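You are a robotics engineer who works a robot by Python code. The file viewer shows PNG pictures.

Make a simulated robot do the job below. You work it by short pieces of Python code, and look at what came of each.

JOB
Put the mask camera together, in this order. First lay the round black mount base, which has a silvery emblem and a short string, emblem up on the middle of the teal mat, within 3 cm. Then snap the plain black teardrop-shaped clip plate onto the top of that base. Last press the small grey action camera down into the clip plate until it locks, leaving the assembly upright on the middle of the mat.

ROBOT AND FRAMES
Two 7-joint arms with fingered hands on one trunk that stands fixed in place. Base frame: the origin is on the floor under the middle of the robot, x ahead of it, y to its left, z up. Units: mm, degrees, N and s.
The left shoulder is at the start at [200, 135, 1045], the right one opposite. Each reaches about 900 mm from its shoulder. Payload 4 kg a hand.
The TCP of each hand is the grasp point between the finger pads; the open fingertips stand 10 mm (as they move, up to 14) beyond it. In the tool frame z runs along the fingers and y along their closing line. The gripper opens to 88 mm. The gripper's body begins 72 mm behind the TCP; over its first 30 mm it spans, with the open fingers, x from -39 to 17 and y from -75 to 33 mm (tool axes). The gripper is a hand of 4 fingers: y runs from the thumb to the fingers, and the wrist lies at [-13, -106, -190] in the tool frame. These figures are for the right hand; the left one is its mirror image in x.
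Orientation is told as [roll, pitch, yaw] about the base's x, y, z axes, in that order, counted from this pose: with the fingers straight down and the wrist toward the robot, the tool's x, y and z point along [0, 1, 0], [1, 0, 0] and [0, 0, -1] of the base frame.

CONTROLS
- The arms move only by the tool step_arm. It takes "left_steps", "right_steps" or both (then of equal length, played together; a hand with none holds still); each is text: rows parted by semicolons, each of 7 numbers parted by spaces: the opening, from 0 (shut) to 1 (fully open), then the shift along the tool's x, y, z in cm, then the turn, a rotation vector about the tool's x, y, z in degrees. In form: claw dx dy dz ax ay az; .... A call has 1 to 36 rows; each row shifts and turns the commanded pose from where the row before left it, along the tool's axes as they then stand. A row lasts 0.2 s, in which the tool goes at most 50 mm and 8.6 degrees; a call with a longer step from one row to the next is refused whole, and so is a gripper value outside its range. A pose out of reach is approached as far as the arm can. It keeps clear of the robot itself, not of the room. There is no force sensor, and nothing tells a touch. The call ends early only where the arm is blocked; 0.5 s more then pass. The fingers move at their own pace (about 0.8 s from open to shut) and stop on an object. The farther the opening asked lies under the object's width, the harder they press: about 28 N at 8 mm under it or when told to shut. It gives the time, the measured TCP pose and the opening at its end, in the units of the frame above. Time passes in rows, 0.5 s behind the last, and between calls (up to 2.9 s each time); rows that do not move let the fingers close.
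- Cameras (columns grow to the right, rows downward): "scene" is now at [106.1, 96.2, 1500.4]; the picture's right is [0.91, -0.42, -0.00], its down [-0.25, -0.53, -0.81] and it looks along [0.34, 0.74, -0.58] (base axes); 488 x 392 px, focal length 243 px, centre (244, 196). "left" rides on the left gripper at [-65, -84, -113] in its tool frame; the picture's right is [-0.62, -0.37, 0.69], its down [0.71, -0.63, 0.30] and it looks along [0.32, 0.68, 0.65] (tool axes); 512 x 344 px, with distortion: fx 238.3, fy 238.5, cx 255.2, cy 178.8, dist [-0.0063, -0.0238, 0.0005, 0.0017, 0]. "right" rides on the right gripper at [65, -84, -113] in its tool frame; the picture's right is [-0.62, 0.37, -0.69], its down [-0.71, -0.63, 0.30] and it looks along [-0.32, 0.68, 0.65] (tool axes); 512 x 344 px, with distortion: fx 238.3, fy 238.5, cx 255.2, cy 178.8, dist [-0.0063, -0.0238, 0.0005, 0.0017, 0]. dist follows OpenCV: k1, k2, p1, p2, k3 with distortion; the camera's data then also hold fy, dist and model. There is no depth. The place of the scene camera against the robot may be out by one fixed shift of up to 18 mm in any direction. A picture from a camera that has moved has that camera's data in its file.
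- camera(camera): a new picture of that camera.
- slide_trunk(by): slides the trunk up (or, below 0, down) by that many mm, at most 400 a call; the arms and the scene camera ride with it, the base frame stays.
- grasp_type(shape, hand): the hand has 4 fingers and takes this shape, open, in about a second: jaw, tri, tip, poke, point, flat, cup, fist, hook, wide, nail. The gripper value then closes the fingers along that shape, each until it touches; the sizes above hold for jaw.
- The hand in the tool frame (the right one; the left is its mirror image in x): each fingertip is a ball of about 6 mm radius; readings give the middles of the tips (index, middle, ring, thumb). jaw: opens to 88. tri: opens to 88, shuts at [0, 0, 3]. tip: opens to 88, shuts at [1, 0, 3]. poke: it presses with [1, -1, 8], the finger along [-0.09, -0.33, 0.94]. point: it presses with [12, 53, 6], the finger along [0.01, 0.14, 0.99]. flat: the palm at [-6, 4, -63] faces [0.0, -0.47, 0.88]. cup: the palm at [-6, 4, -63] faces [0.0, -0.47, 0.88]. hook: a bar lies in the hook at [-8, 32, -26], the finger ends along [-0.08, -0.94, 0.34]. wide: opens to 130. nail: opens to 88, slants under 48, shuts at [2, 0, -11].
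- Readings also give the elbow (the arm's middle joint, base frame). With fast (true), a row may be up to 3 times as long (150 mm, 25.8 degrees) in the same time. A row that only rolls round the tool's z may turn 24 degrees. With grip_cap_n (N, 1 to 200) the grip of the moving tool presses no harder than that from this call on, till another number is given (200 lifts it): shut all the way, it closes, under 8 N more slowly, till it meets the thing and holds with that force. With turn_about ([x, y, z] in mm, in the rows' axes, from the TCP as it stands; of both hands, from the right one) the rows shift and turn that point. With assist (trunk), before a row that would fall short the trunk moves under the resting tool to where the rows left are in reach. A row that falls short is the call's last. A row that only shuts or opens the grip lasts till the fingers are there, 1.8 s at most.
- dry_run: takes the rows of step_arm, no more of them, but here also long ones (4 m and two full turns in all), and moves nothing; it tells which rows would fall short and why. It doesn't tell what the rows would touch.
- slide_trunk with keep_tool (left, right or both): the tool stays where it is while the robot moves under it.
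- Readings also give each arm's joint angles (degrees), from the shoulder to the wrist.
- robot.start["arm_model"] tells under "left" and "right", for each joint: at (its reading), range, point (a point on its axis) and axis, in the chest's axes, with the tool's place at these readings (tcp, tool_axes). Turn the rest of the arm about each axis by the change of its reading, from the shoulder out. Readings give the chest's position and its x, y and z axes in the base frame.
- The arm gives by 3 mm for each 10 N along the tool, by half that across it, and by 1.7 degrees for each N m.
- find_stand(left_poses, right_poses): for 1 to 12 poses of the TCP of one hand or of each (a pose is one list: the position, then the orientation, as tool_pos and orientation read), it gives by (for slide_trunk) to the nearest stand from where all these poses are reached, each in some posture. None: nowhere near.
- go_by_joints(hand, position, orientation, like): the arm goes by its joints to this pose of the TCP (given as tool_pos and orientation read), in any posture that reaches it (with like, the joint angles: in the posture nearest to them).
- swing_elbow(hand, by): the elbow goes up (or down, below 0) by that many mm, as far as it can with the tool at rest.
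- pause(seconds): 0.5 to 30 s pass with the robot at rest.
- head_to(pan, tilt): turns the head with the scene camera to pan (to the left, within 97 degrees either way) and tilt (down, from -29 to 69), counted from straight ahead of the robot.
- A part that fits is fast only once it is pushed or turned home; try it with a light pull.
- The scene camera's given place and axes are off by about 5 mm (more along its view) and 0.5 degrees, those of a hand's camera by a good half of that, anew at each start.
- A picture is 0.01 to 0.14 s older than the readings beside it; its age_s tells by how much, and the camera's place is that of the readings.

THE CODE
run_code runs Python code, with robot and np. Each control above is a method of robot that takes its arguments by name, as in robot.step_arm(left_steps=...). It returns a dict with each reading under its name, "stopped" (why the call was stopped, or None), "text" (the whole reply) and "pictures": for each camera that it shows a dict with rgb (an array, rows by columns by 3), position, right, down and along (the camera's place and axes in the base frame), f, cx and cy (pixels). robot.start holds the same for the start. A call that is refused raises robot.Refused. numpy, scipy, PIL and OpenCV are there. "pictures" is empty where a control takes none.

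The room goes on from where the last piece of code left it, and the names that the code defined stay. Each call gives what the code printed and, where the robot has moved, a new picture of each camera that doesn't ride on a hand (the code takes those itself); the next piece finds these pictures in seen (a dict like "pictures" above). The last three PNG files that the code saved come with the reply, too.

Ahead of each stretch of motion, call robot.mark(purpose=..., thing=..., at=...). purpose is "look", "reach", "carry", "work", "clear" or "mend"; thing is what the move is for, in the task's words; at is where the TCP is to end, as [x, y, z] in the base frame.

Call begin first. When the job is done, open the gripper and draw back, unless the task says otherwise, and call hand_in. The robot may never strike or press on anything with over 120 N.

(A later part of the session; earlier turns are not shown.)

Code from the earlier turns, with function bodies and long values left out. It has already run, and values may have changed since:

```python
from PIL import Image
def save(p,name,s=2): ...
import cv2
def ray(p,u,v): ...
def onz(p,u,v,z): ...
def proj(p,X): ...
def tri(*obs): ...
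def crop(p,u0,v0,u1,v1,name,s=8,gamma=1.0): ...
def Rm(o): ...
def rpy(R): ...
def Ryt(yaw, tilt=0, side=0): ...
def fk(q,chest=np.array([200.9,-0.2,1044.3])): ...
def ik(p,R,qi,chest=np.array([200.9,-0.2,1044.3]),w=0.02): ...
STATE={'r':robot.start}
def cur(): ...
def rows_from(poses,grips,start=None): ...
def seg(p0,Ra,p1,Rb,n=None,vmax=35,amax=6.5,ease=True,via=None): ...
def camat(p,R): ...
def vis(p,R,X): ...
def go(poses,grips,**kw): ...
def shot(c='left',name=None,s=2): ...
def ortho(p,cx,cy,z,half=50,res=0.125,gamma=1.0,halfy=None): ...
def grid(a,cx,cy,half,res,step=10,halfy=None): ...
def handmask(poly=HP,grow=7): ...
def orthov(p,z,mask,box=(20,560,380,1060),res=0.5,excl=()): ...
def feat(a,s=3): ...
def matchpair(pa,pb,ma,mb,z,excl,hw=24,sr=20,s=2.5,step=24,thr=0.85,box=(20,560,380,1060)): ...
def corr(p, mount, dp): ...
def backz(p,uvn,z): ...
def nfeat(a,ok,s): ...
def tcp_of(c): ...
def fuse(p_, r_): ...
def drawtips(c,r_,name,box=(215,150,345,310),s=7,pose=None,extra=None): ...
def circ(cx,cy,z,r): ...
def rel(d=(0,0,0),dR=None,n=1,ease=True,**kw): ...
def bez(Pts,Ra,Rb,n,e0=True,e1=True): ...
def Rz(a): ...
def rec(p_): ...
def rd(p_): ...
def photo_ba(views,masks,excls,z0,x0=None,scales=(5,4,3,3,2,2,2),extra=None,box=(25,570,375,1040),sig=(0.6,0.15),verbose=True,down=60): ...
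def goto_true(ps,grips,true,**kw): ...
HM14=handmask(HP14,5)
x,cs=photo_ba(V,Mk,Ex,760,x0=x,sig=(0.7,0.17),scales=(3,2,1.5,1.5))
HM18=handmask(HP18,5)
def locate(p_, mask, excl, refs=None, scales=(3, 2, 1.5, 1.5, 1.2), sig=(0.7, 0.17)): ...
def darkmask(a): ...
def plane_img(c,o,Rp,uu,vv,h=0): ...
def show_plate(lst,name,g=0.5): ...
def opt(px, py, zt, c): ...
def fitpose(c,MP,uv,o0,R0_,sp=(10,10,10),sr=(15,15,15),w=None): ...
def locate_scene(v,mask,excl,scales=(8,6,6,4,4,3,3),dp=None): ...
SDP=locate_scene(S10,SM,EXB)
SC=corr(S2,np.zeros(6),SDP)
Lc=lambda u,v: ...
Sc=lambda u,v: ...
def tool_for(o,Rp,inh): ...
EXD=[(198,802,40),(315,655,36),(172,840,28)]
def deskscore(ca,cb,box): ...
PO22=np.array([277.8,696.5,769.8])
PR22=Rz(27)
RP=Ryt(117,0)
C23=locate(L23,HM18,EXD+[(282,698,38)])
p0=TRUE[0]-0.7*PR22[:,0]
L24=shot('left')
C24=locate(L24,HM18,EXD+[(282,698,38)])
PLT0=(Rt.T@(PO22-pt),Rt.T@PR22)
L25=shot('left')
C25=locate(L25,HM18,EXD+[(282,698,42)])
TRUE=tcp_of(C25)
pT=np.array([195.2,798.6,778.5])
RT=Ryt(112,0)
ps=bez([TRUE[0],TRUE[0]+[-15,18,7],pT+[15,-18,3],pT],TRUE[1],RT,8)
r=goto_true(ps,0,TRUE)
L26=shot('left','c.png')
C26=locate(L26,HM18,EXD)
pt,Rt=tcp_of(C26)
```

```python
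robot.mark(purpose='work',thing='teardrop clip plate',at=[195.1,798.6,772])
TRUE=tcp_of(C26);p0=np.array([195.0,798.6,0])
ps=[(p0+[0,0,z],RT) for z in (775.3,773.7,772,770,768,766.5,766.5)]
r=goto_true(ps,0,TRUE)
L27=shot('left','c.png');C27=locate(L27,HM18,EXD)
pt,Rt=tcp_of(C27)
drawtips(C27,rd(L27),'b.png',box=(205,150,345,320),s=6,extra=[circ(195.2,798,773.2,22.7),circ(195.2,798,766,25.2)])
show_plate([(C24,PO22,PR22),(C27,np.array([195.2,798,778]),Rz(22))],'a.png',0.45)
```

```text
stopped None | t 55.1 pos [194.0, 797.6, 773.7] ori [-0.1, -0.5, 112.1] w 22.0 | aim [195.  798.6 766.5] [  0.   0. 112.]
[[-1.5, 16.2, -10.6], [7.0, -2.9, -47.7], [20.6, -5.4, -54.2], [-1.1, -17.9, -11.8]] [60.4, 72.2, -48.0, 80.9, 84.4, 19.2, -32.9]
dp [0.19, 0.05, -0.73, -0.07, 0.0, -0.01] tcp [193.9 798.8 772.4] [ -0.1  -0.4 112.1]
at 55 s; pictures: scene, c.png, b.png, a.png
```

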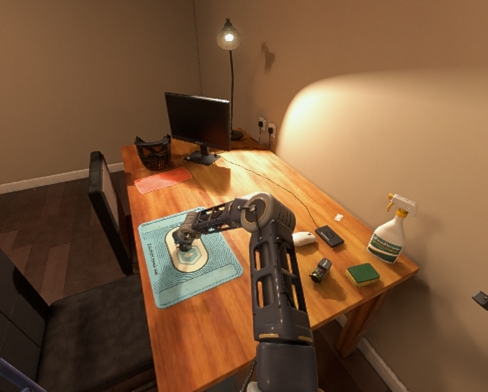

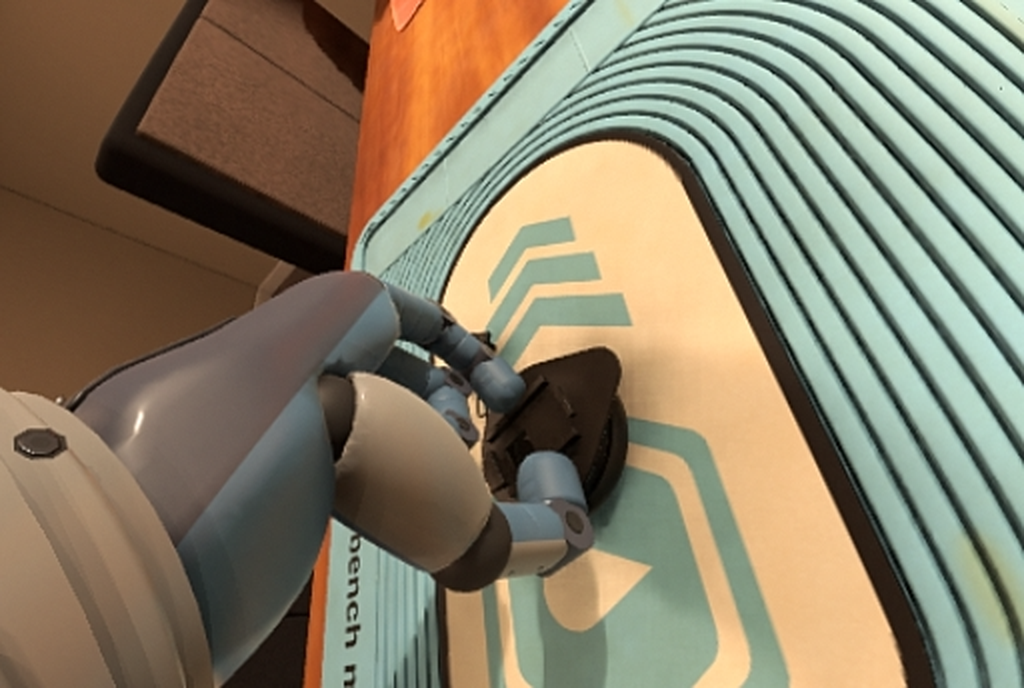

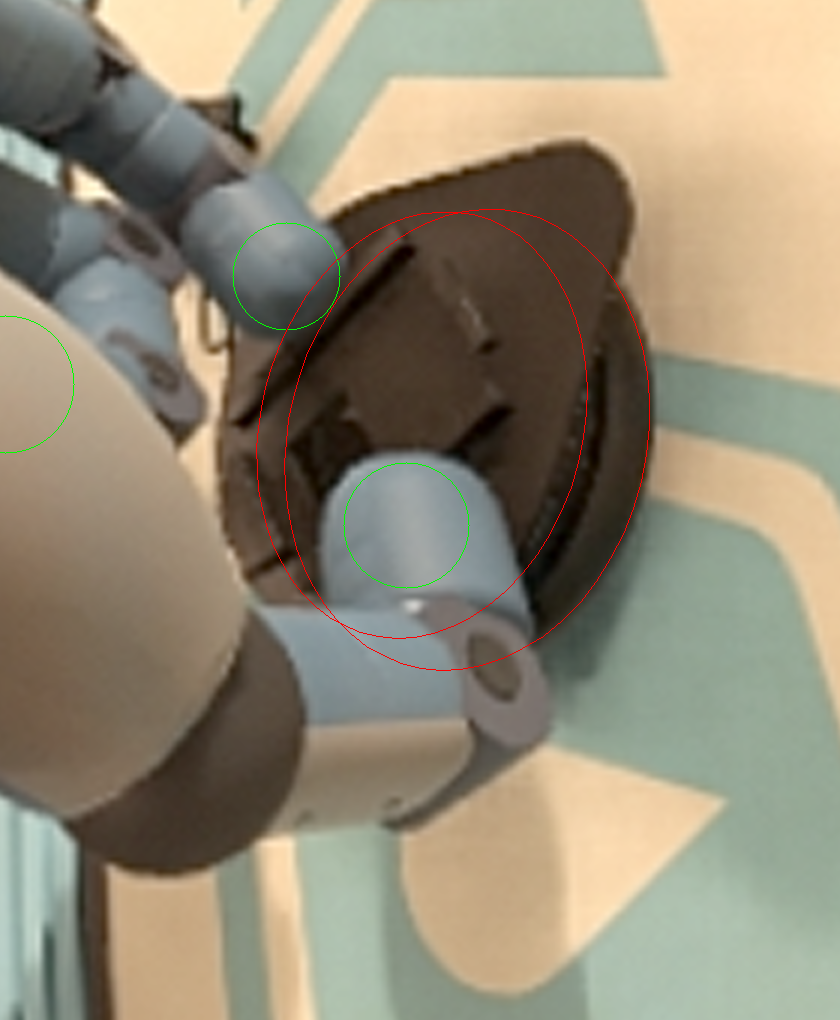

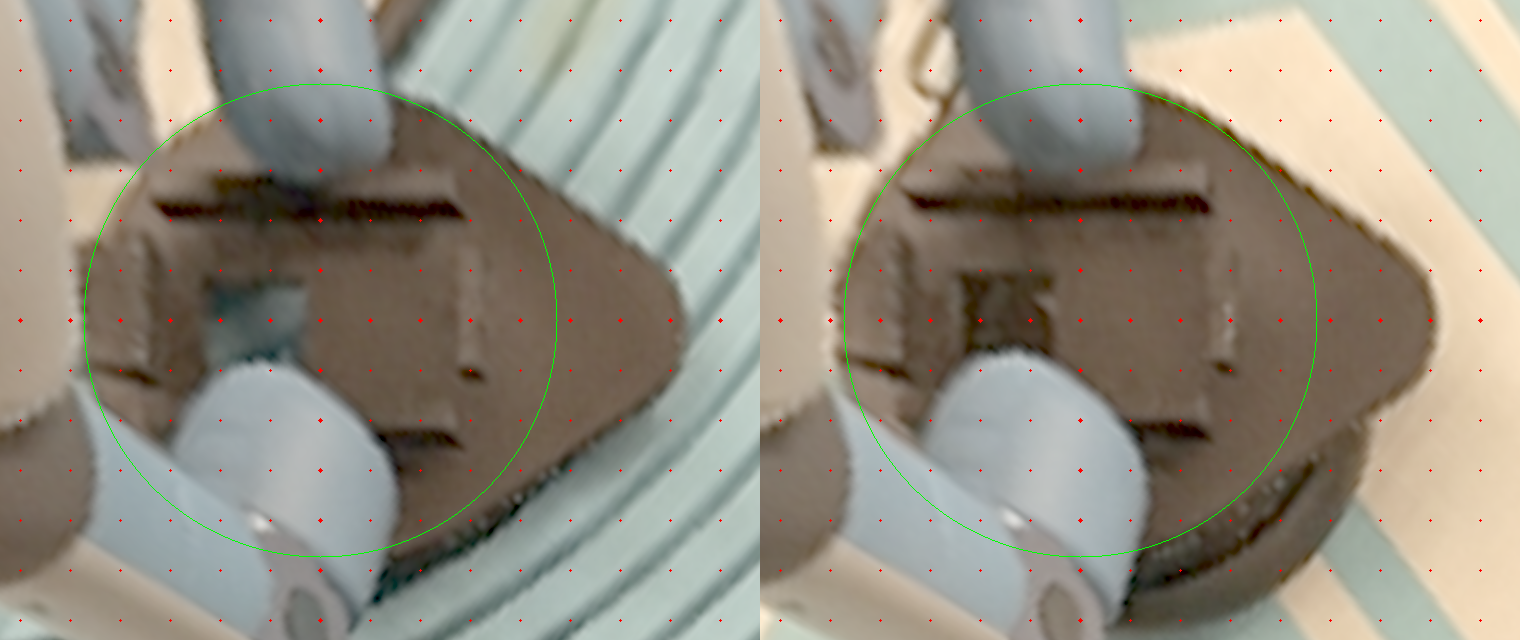

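```python
TRUE=(np.array([194.6,798.7,766.5]),RT)
ps=[(np.array([194.8,798.6,z]),RT) for z in (770,773.5,776,777.5)]
r=goto_true(ps,0,TRUE)
L28=shot('left','c.png');C28=locate(L28,HM18,EXD)
pt,Rt=tcp_of(C28)
drawtips(C28,rd(L28),'b.png',box=(205,150,345,320),s=6,extra=[circ(195.2,798,773.2,22.7),circ(195.2,798,766,25.2)])
show_plate([(C27,np.array([194.1,798.3,778]),Rz(22)),(C28,pt+Rt@PLT0[0],Rt@PLT0[1])],'a.png',0.45)
```

```text
stopped None | t 56.1 pos [195.6, 798.1, 778.1] ori [-0.1, -0.3, 112.0] w 20.9 | aim [194.8 798.6 777.5] [  0.   0. 112.]
[[-1.5, 16.2, -10.6], [7.0, -2.9, -47.7], [20.6, -5.4, -54.2], [-1.4, -17.0, -12.1]] [60.1, 71.6, -48.5, 81.3, 83.3, 19.9, -31.9]
dp [-1.2, -0.43, -0.65, -0.11, -0.05, 0.0] tcp [194.6 798.2 777.5] [ -0.1  -0.1 112.1]
at 56 s; pictures: scene, c.png, b.png, a.png
```

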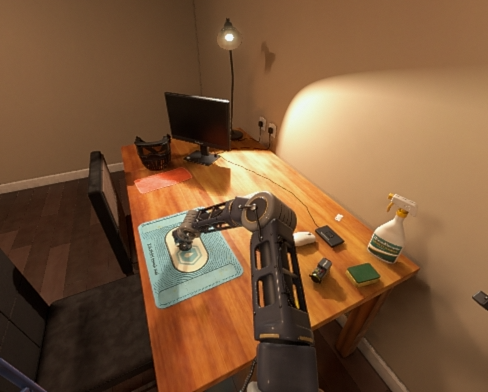

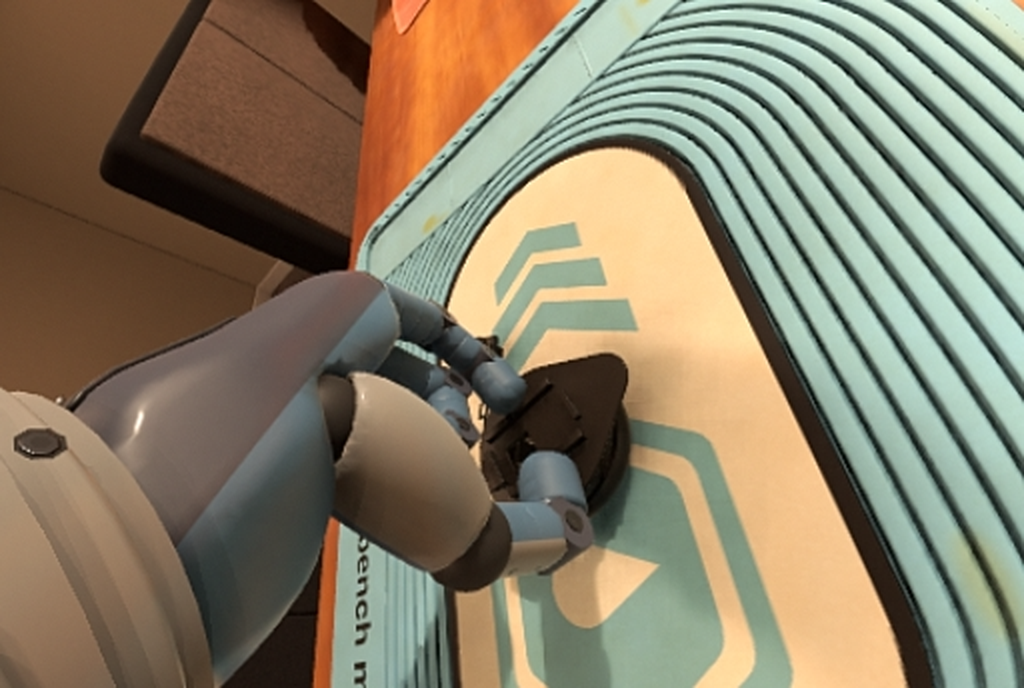

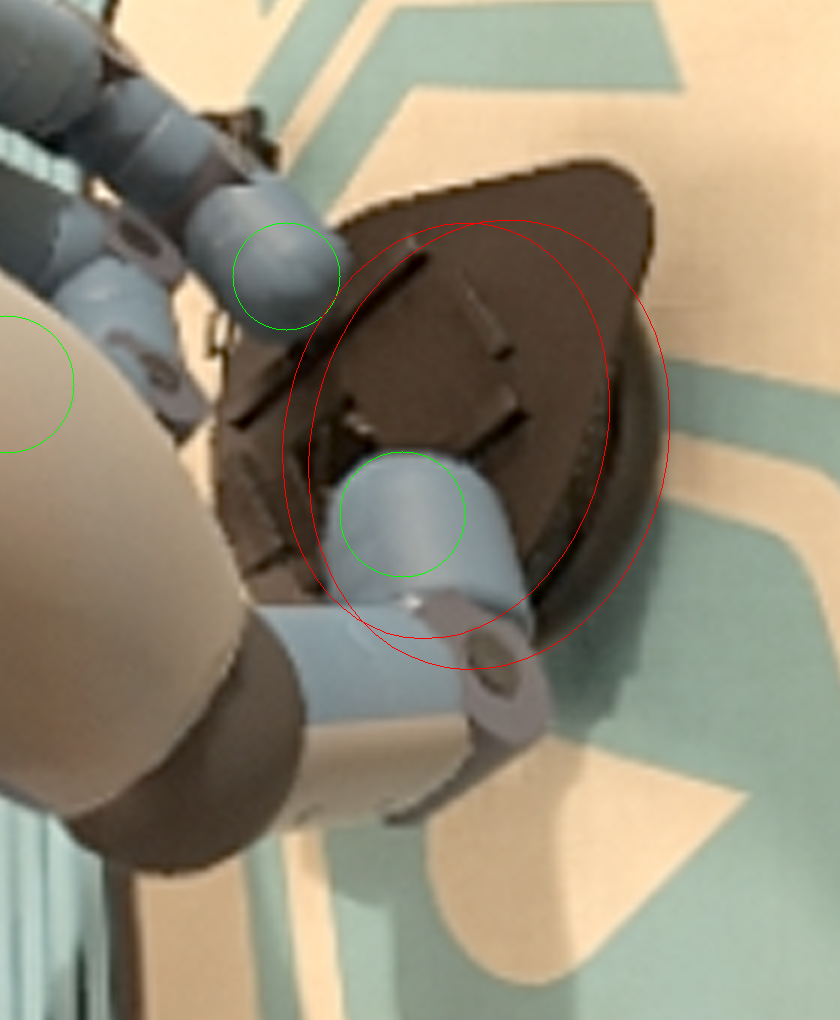

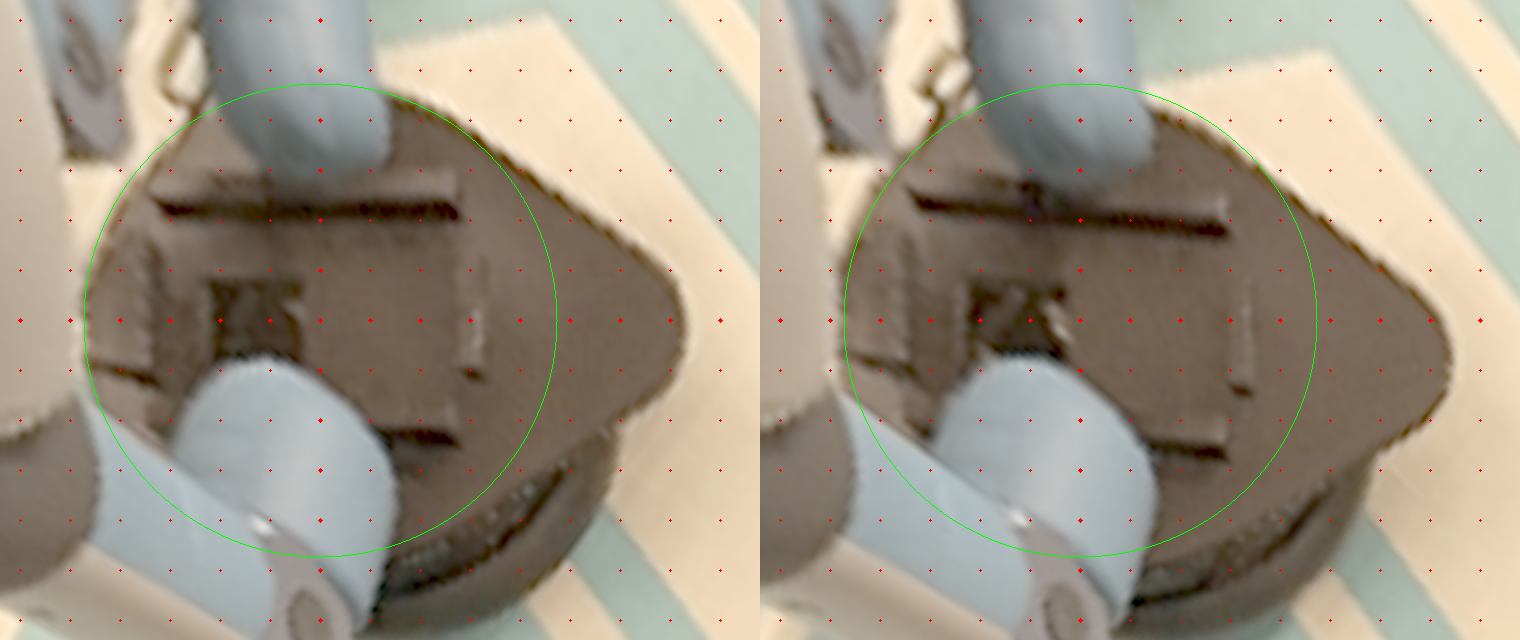

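```python
def cr(p,box,s=6,g=0.5):
    a=((np.asarray(p['rgb'])/255.)**g*255).astype(np.uint8)[box[1]:box[3],box[0]:box[2]]
    return cv2.resize(a,None,fx=s,fy=s,interpolation=cv2.INTER_CUBIC)
Image.fromarray(np.hstack([cr(q,(230,160,330,275),6,0.45) for q in (L26,L27,L28)])).save('a.png')
```

```text
at 56 s; pictures: a.png
```

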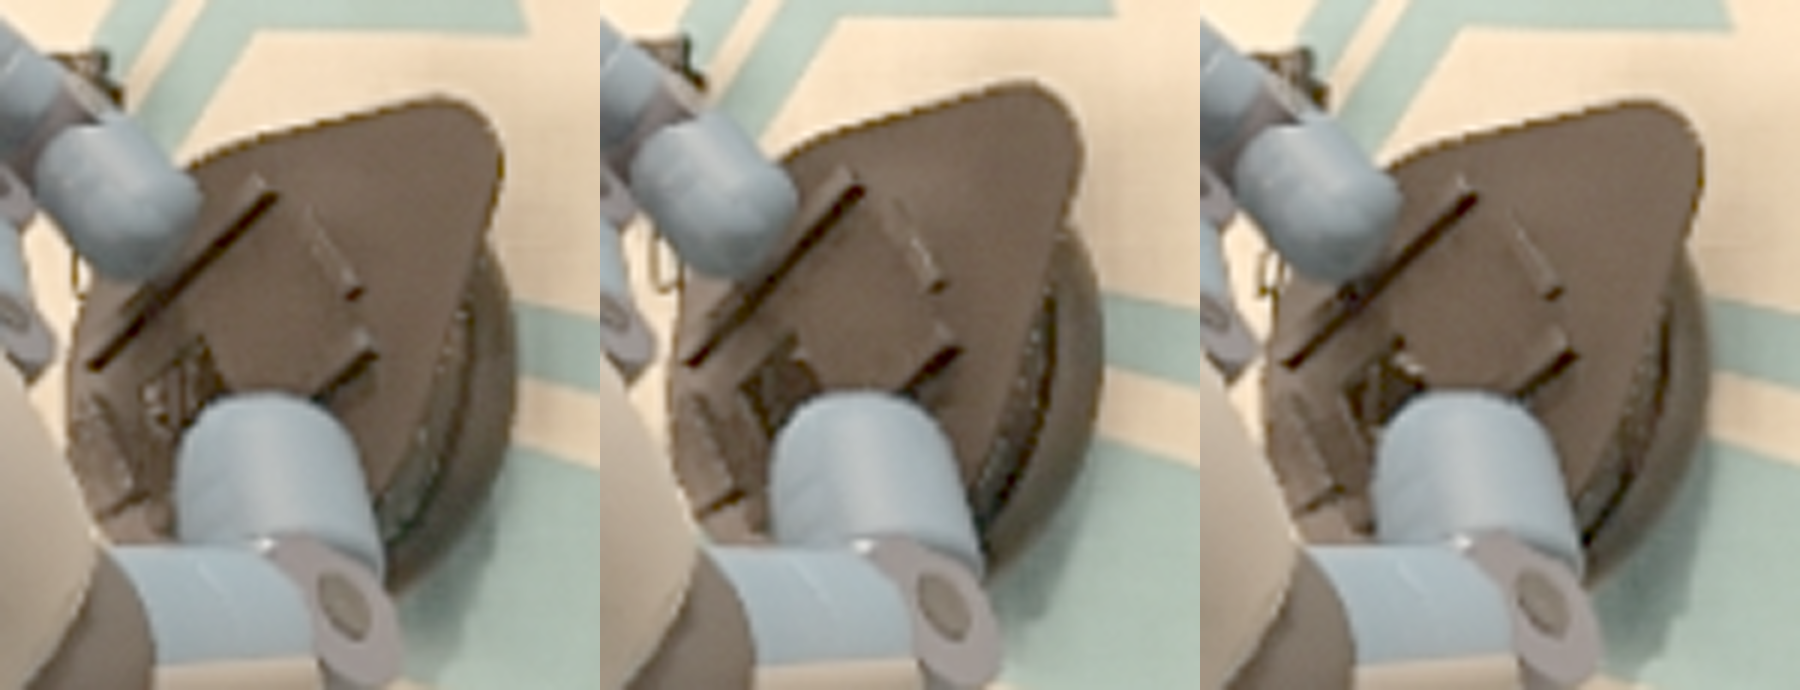

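```python
robot.mark(purpose='carry',thing='mount base with clip plate',at=[195,799,773])
TRUE=tcp_of(C28);p0=np.array([195.2,799.2,0])
ps=[(p0+[0,0,z],RT) for z in (775,773,772)]
r=goto_true(ps,0,TRUE)
robot.mark(purpose='clear',thing='teardrop clip plate',at=[215,785,810])
TRUE=(p0+[0,0,772],RT)
ps=[(p0+[0,0,773],RT)]*2+[(p0+np.array(d),RT) for d in ([0,0,777],[1,-1,785],[6,-5,796],[14,-11,805],[20,-16,810])]
r=goto_true(ps,0.4,TRUE)
L29=shot('left','c.png');C29=locate(L29,HM14,EXD)
show_plate([(C24,PO22,PR22),(C29,np.array([195,798,778]),Rz(22))],'a.png',0.45)
crop(L29,215,150,345,310,'b.png',7,0.5)
```

```text
stopped None | t 56.9 pos [195.9, 799.7, 773.4] ori [-0.1, 0.0, 111.8] w 20.9 | aim [195.2 799.2 772. ] [  0.   0. 112.]
[[-1.5, 16.2, -10.6], [7.0, -2.9, -47.7], [20.6, -5.4, -54.2], [-1.4, -17.0, -12.1]] [60.4, 72.1, -48.3, 80.4, 83.0, 20.2, -31.6]
stopped None | t 59.4 pos [215.1, 783.3, 810.7] ori [-0.1, 0.0, 111.8] w 35.1 | aim [215.2 783.2 810. ] [  0.   0. 112.]
[[-1.0, 24.3, -11.1], [8.0, -2.8, -40.6], [21.2, -6.1, -46.7], [-0.8, -24.0, -11.4]] [55.2, 67.8, -51.7, 85.9, 81.0, 21.9, -29.4]
dp [-0.2, 0.41, 0.02, -0.17, -0.08, 0.02] tcp [215.1 784.1 811.2] [ -0.1   0.2 111.8]
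at 59 s; pictures: scene, c.png, a.png, b.png
```

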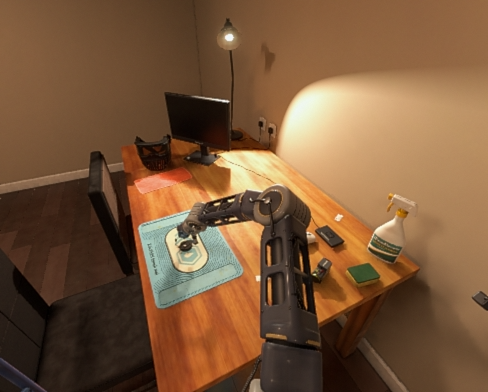

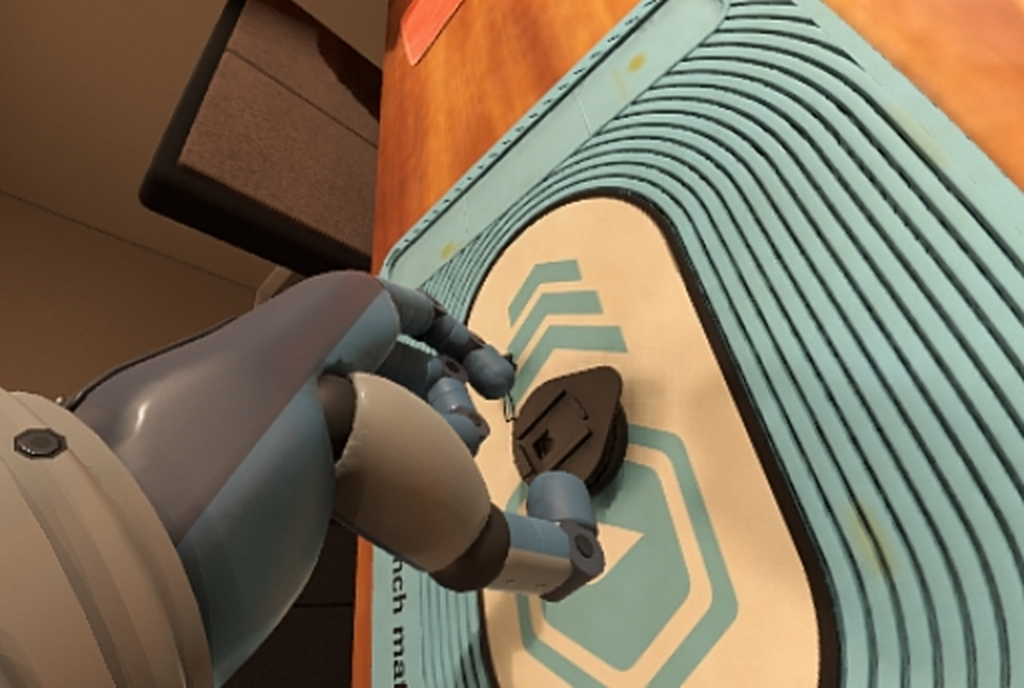

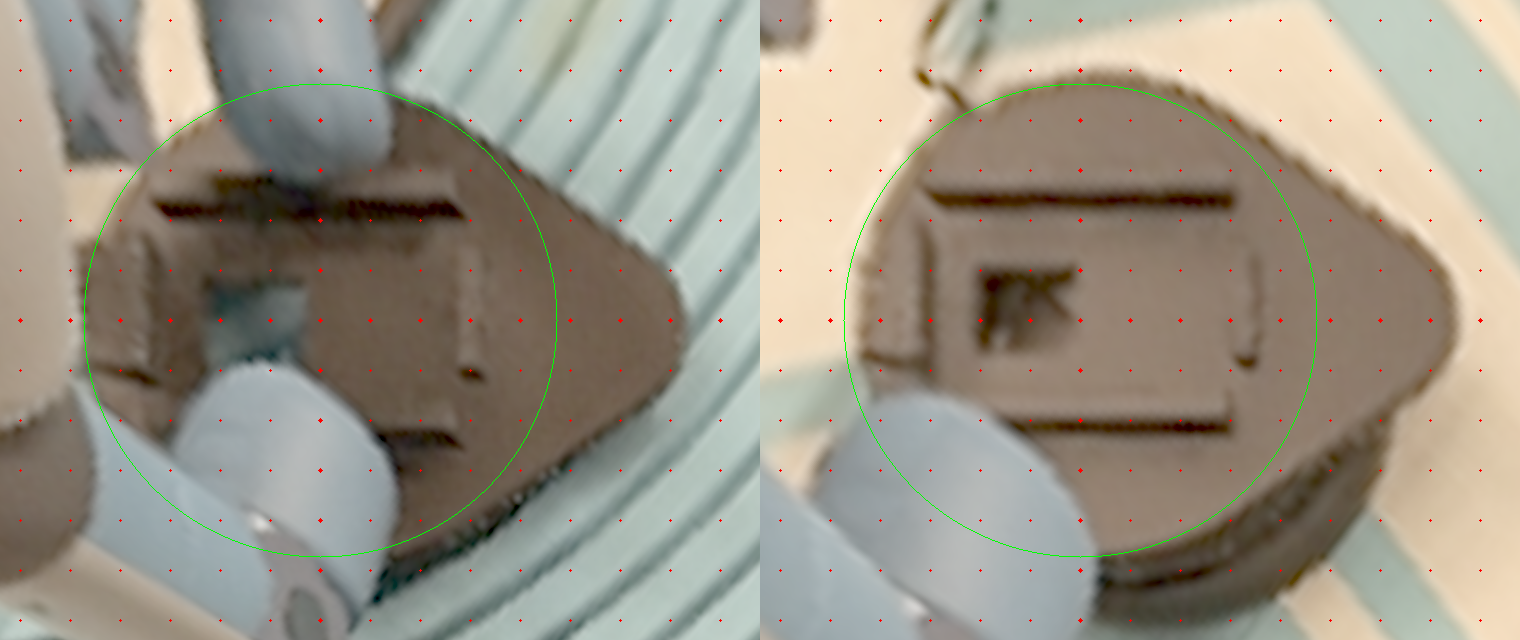

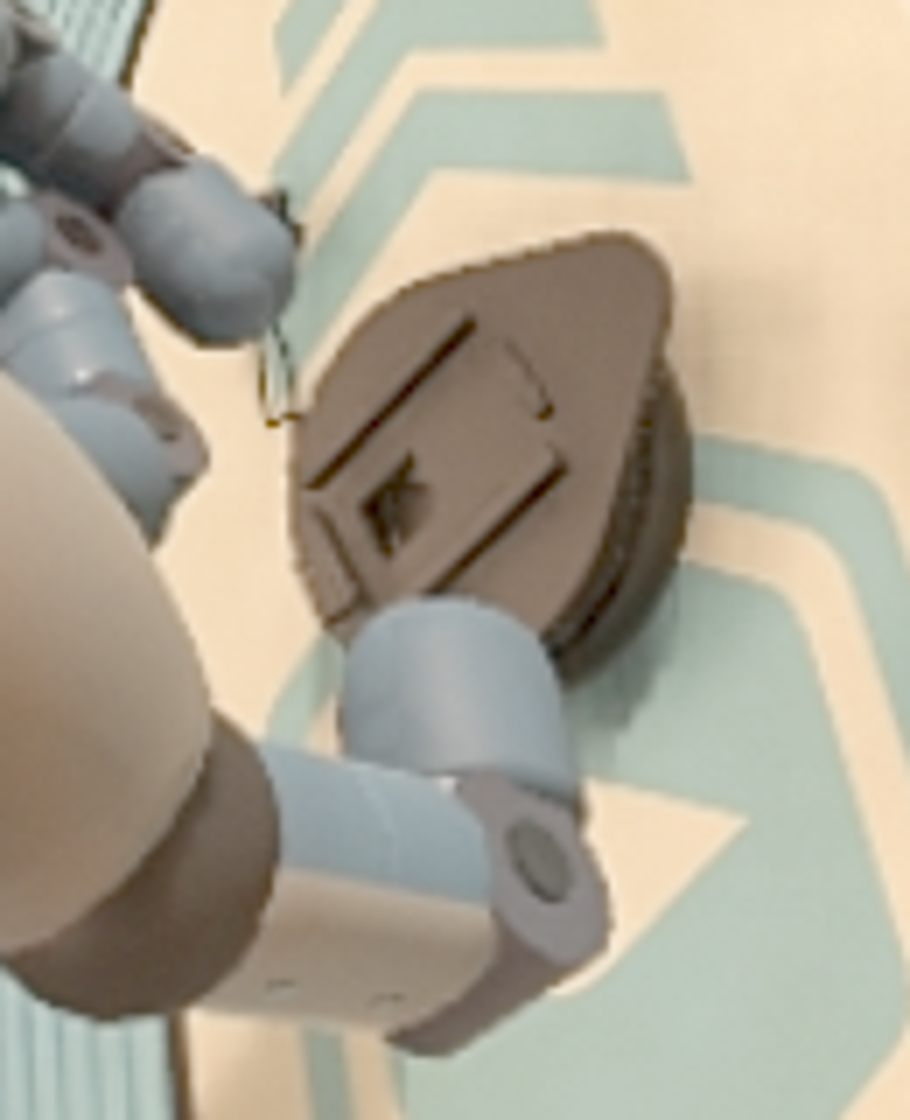

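```python
SOCK=np.array([195.8,799.5,778.]);SOCKY=21.9
AC=np.array([597,464,800.])
for tp in ([520,535,870],[545,512,872],[570,488,868],[592,468,850],[597,464,835]):
    print(tp,vis(np.array(tp),Ryt(108),AC),camat(np.array(tp),Ryt(108))['position'])
p,R=cur()
ps=bez([p,p+[40,-30,45],[480,570,880],[545,512,868]],R,Ryt(108),16)+seg([545,512,868],Ryt(108),[597,464,785],Ryt(108),via=np.array([597,464,865.]))
print(robot.dry_run(left_steps=rows_from(ps,[0.8]*len(ps)))['text'])
```

```text
[520, 535, 870] (array([489., 312.]), 159, 183) [606.3 475.5 982.8]
[545, 512, 872] (array([421., 282.]), 93, 188) [631.3 452.5 984.8]
[570, 488, 868] (array([365., 256.]), 49, 194) [656.3 428.5 980.8]
[592, 468, 850] (array([317., 236.]), 34, 190) [678.3 408.5 962.8]
[597, 464, 835] (array([299., 231.]), 31, 181) [683.3 404.5 947.8]
every row is in reach
left fingertips at the last pose, as now bent (base frame): [[591.0, 487.0, 797.0], [591.0, 459.0, 826.0], [579.0, 452.0, 833.0], [606.0, 442.0, 797.0]]
at 59 s; pictures: scene
```

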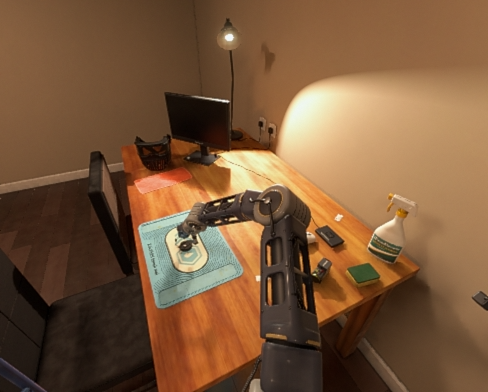

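```python
robot.mark(purpose='reach',thing='grey action camera',at=[597,464,788])
p,R=cur()
ps=bez([p,p+[40,-30,45],[480,570,875],[540,516,862]],R,Ryt(108),16)
r=go(ps,np.linspace(0.4,1,len(ps)))
r=robot.grasp_type(shape='tri',hand='left');STATE['r']=r;print(r['left_tool_pos'],r['left_width'],r['left_fingertips'],r['left_joint angles'])
L30=shot('left','c.png');C30=corr(rec(L30),x[1:7],np.zeros(6))
u,v=proj(C30,AC)[0].astype(int);crop(L30,max(u-85,0),v-80,min(u+85,512),344,'a.png',7,0.7)
```

```text
stopped None | t 65.1 pos [540.0, 518.2, 864.1] ori [-0.1, -0.1, 108.2] w 77.5 | aim [540. 516. 862.] [  0.   0. 108.]
[540.0, 518.4, 864.0] 79.7 [[-7.1, 49.6, 3.3], [8.1, 46.4, 3.8], [21.2, -6.1, -46.7], [-0.1, -49.7, 0.1]] [-2.8, 55.1, -57.2, 109.4, 22.2, 21.8, 54.3]
at 67 s; pictures: scene, c.png, a.png
```

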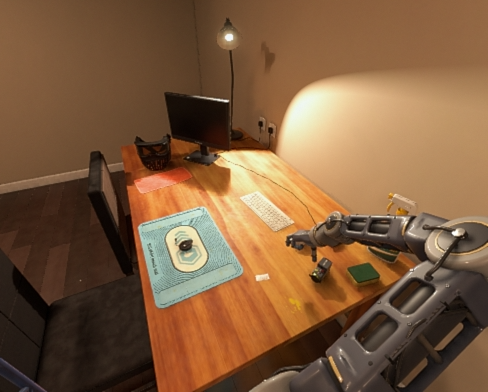

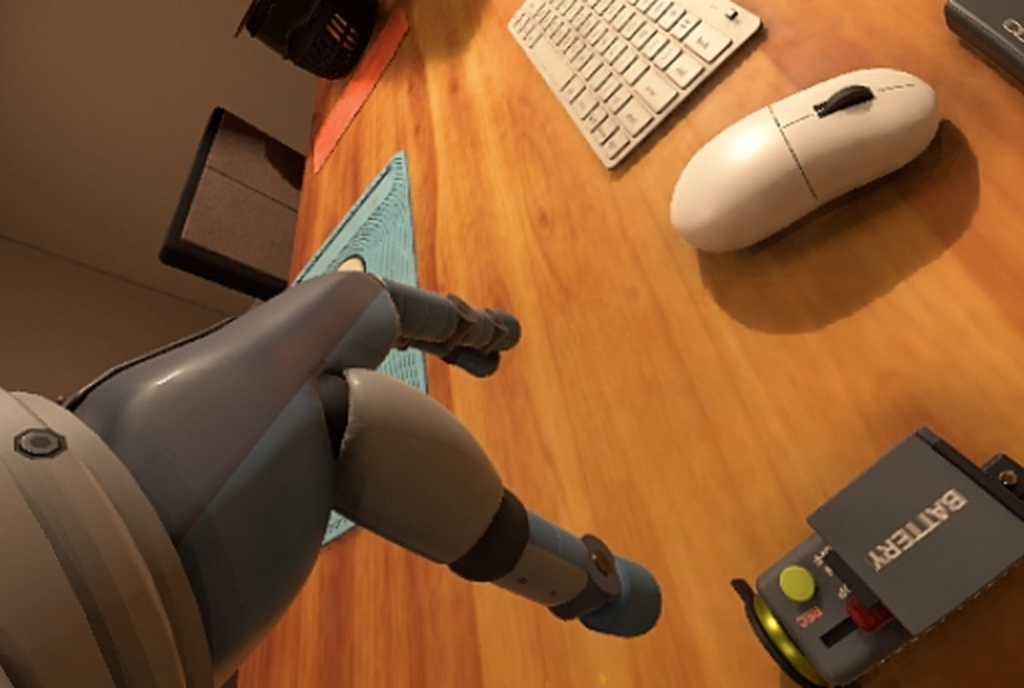

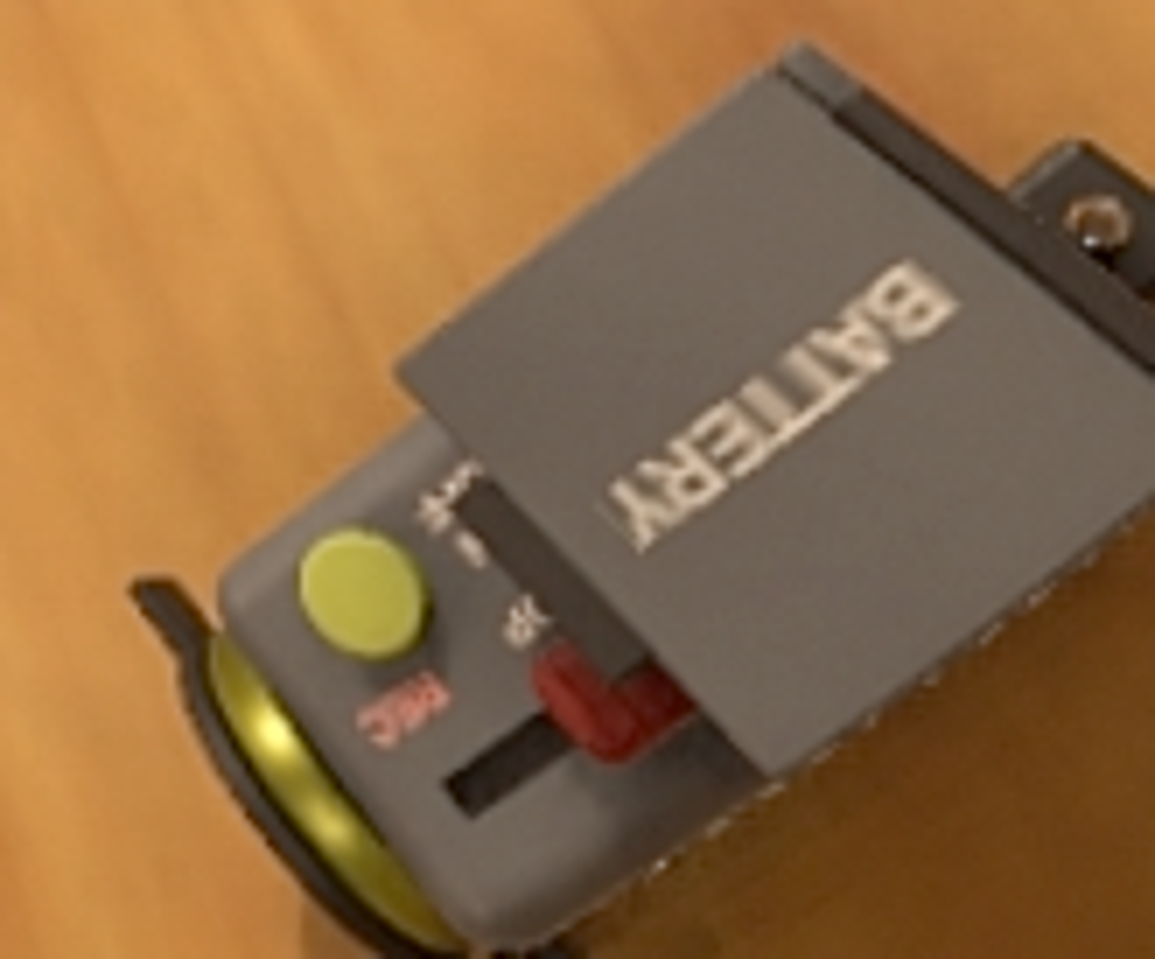

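```python
p,R=cur()
ps=seg(p,R,[598,464,840],Ryt(108),via=np.array([585,476,862.]),n=5)
r=go(ps,0.7);print(r['left_fingertips'],r['left_joint angles'],r['left_elbow'])
L31=shot('left','c.png');C31=corr(rec(L31),x[1:7],np.zeros(6))
crop(L31,230,150,380,310,'a.png',7,0.7)
```

```text
stopped None | t 70.9 pos [599.9, 461.6, 840.0] ori [0.0, -0.1, 108.1] w 64.5 | aim [598. 464. 840.] [  0.   0. 108.]
[[-6.8, 36.5, 4.2], [6.8, 36.8, 4.0], [21.4, -5.8, -45.9], [0.5, -37.1, 3.0]] [-4.0, 53.2, -44.8, 104.8, -5.5, 26.6, 87.8] [505.5, 139.1, 1240.5]
at 71 s; pictures: scene, c.png, a.png
```

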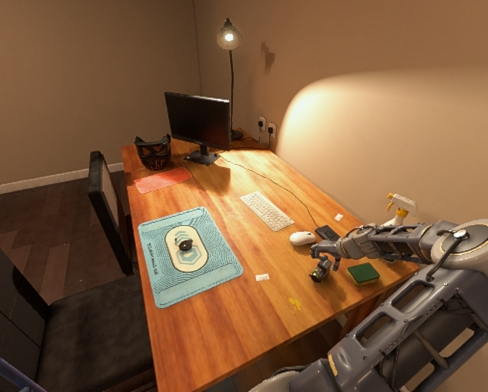

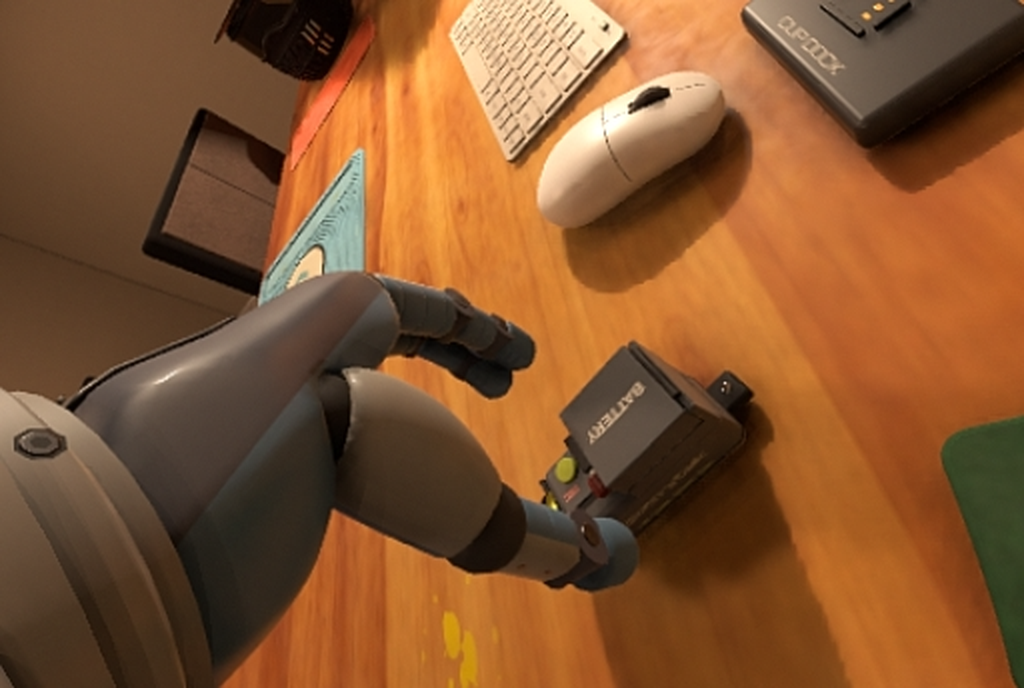

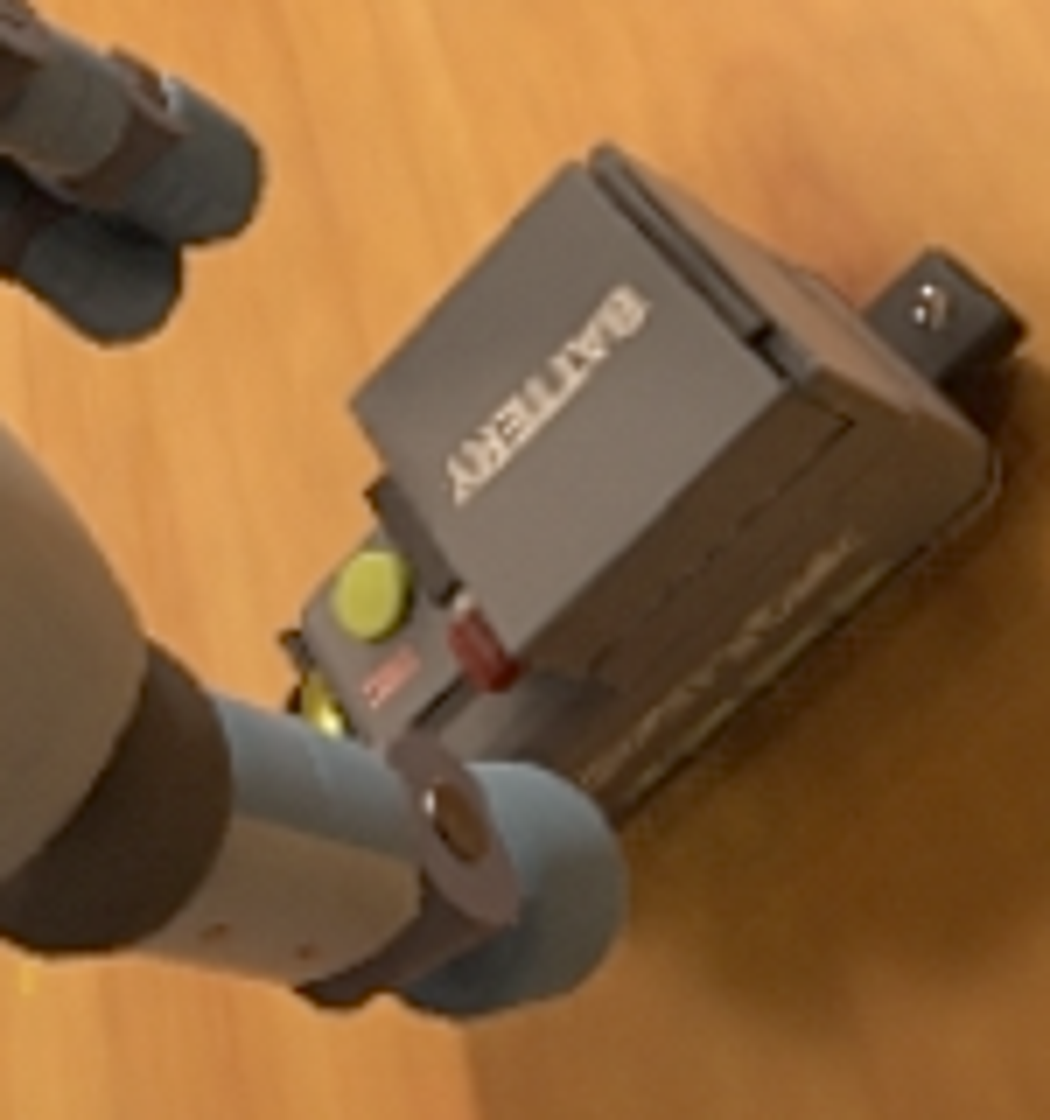

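```python
O30=(max(u-85,0),v-80);print(O30)
HP31=np.array([(0,390),(75,400),(140,355),(235,318),(320,272),(370,272),(470,295),(538,345),(515,395),(470,400),(500,470),(530,500),(600,515),(640,540),(635,585),(560,592),(470,578),(335,505),(310,580),(215,680),(0,688)],np.float32)/2
HM31=handmask(HP31,6)
def pair_on_desk(views,masks,box,excl,z=761.9,scales=(4,3,2,2,1.5,1.5)):
    n=len(views);dp=np.zeros(6*n);pri=np.array(([1/0.7]*3+[1/0.17]*3)*n);sl=(slice(None,None,4),slice(None,None,4))
    for s in scales:
        Dt=[]
        for i in range(n):
            c=corr(views[i],x[1:7],dp[6*i:6*i+6]);A,ok,X,Y=orthov(c,z,masks[i],box=box,res=0.5,excl=excl)
            f=nfeat(A,ok,s/0.5);ok=cv2.erode(ok.astype(np.uint8),np.ones((int(8*s)+1,)*2,np.uint8))>0;gy,gx=np.gradient(f,-0.5,0.5,axis=(0,1))
            W=np.stack([X[sl].ravel(),Y[sl].ravel(),np.full(X[sl].size,z)],1);D=W-c['position'];uvn=np.stack([D@c['right'],D@c['down']],1)/(D@c['along'])[:,None]
            d=np.stack([((backz(corr(views[i],x[1:7],dp[6*i:6*i+6]+1e-3*np.eye(6)[k]),uvn,z)-W)/1e-3)[:,:2] for k in range(6)],2)
            Dt.append((f[sl].reshape(-1,2),np.stack([gx[sl].reshape(-1,2),gy[sl].reshape(-1,2)],2),ok[sl].ravel(),d))
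        H=np.diag(pri**2);g=pri**2*dp;info=[]
        for a in range(n):
            for b in range(a):
                m=Dt[a][2]&Dt[b][2]
                if m.sum()<100: continue
                r=(Dt[a][0][m]-Dt[b][0][m]).ravel();gm=(Dt[a][1][m]+Dt[b][1][m])/2;j=np.zeros((len(r),6*n))
                j[:,6*a:6*a+6]=-(gm@Dt[a][3][m]).reshape(-1,6);j[:,6*b:6*b+6]=(gm@Dt[b][3][m]).reshape(-1,6)
                sd=1.48*np.median(abs(r))+1e-4;w=1/(1+(r/(2*sd))**2)**2/sd**2/60;H+=j.T@(j*w[:,None]);g+=j.T@(w*r);info.append(round(float(np.corrcoef(Dt[a][0][m].ravel(),Dt[b][0][m].ravel())[0,1]),2))
        dp=dp-np.linalg.solve(H,g)
    print(dp.reshape(-1,6).round(2).tolist(),info);return [corr(views[i],x[1:7],dp[6*i:6*i+6]) for i in range(n)]
EXK=[(595,475,62),(640,640,62),(680,660,55),(560,740,75),(630,760,75)]
C30,C31=pair_on_desk([rec(L30),rec(L31)],[HM31,HM31],(400,440,720,720),EXK)
A=lambda a,b:(C30,O30[0]+a/7,O30[1]+b/7);B=lambda a,b:(C31,230+a/7,150+b/7)
FT={}
for nm,a,b in (('tower front left',(394,373),(350,405)),('tower front right',(770,778),(518,652)),('door rear left',(772,68),(580,165)),('rear left',(800,42),(605,143)),('green',(360,593),(368,594)),('B corner',(912,262),(625,283)),('Y',(640,548),(462,502)),('screw',(1098,224),(928,305)),('tab left',(1075,140),(935,247)),('hood',(133,585),(281,637)),('slot',(470,818),(420,730)),('red',(615,745),(497,680)),('REC',(405,710),(390,678))):
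    FT[nm],e=tri(A(*a),B(*b));print(nm,FT[nm],e)
print(tcp_of(C31)[0],rpy(tcp_of(C31)[1]))
```

```text
(np.int64(347), np.int64(207))
[[-0.04, -0.07, -0.26, -0.05, -0.03, -0.02], [0.04, 0.07, 0.3, 0.08, 0.08, 0.01]] [0.85]
tower front left [591.9 479.8 816.7] [0.0, 0.0]
tower front right [603.7 447.4 816.4] [0.2, 0.2]
door rear left [626.3 492.2 816.1] [0.4, 0.4]
rear left [629.  493.7 814.7] [0.2, 0.2]
green [578.2 465.6 801.4] [0.1, 0.1]
B corner [627.4 476.1 818.4] [0.1, 0.1]
Y [602.7 463.4 817.4] [0.1, 0.1]
screw [641.9 479.4 775.3] [0.0, 0.0]
tab left [644.3 487.  771.3] [0.0, 0.0]
hood [553.2 471.6 786.7] [0.4, 0.4]
slot [580.  448.3 801.2] [0.9, 0.9]
red [592.2 450.7 801.8] [0.1, 0.1]
REC [577.3 456.2 799.6] [0.1, 0.1]
[599.5 462.  840.6] [  0.   -0.1 108.1]
at 71 s; pictures: none, as the robot has not moved
```

```python
AO=np.array([597.8,463.6,761.9]);AR=Rz(19.9)
for k,vv in FT.items(): print(k,AR.T@(vv-AO))
def rect(c,o,e1,e2,r1,r2,res=0.125,g=0.55,step=10):
    uu,vv=np.meshgrid(np.arange(r1[0],r1[1],res),np.arange(r2[1],r2[0],-res))
    a=plane_img(c,o,np.stack([e1,e2,np.cross(e1,e2)],1),uu,vv);a=np.ascontiguousarray(((np.clip(a,0,255)/255)**g*255).astype(np.uint8))
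    for i in range(int(np.ceil(r1[0]/step))*step,r1[1],step):
        cv2.putText(a,str(i),(int((i-r1[0])/res)-8,12),0,0.4,(0,0,255),1)
        for j in range(int(np.ceil(r2[0]/step))*step,r2[1],step):
            cv2.circle(a,(int((i-r1[0])/res),int((r2[1]-j)/res)),2 if i==0 or j==0 else 1,(0,0,255),-1)
    for j in range(int(np.ceil(r2[0]/step))*step,r2[1],step): cv2.putText(a,str(j),(2,int((r2[1]-j)/res)+4),0,0.4,(0,0,255),1)
    return a
e1,e2,e3=AR.T
top=[rect(c,AO+[0,0,h],e1,e2,(-55,65),(-30,30),0.16) for c,h in ((C30,54.7),(C30,37.5),(C31,37.5),(C31,0))]
Image.fromarray(np.vstack([np.hstack(top[:2]),np.hstack(top[2:])])).save('a.png')
S30=shot('scene');SC30=corr(S30,np.zeros(6),SDP)
sd_=[rect(c,AO+vv*e2,e1,e3,(-55,65),(-12,66),0.16) for c,vv in ((C31,-17.25),(C30,-17.25),(cs[0],17.25),(SC,17.25))]
Image.fromarray(np.vstack([np.hstack(sd_[:2]),np.hstack(sd_[2:])])).save('b.png')
print([AR.T@(c['position']-AO) for c in (C30,C31,cs[0],SC)])
```

```text
tower front left [-0.1 17.3 54.8]
tower front right [  0.1 -17.2  54.5]
door rear left [36.5 17.2 54.2]
rear left [39.5 17.7 52.8]
green [-17.8   8.6  39.5]
B corner [32.1  1.7 56.5]
Y [ 4.6 -1.9 55.5]
screw [46.8 -0.2 13.4]
tab left [51.7  6.2  9.4]
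hood [-39.2  22.7  24.8]
slot [-22.   -8.3  39.3]
red [ -9.7 -10.3  39.9]
REC [-21.8  -0.   37.7]
[array([ 23.8, -15.6, 218. ]), array([ 60.6, -88.9, 195. ]), array([-442.3,  168. ,  343.8]), array([-585.8, -177.1,  744.2])]
at 71 s; pictures: a.png, b.png
```

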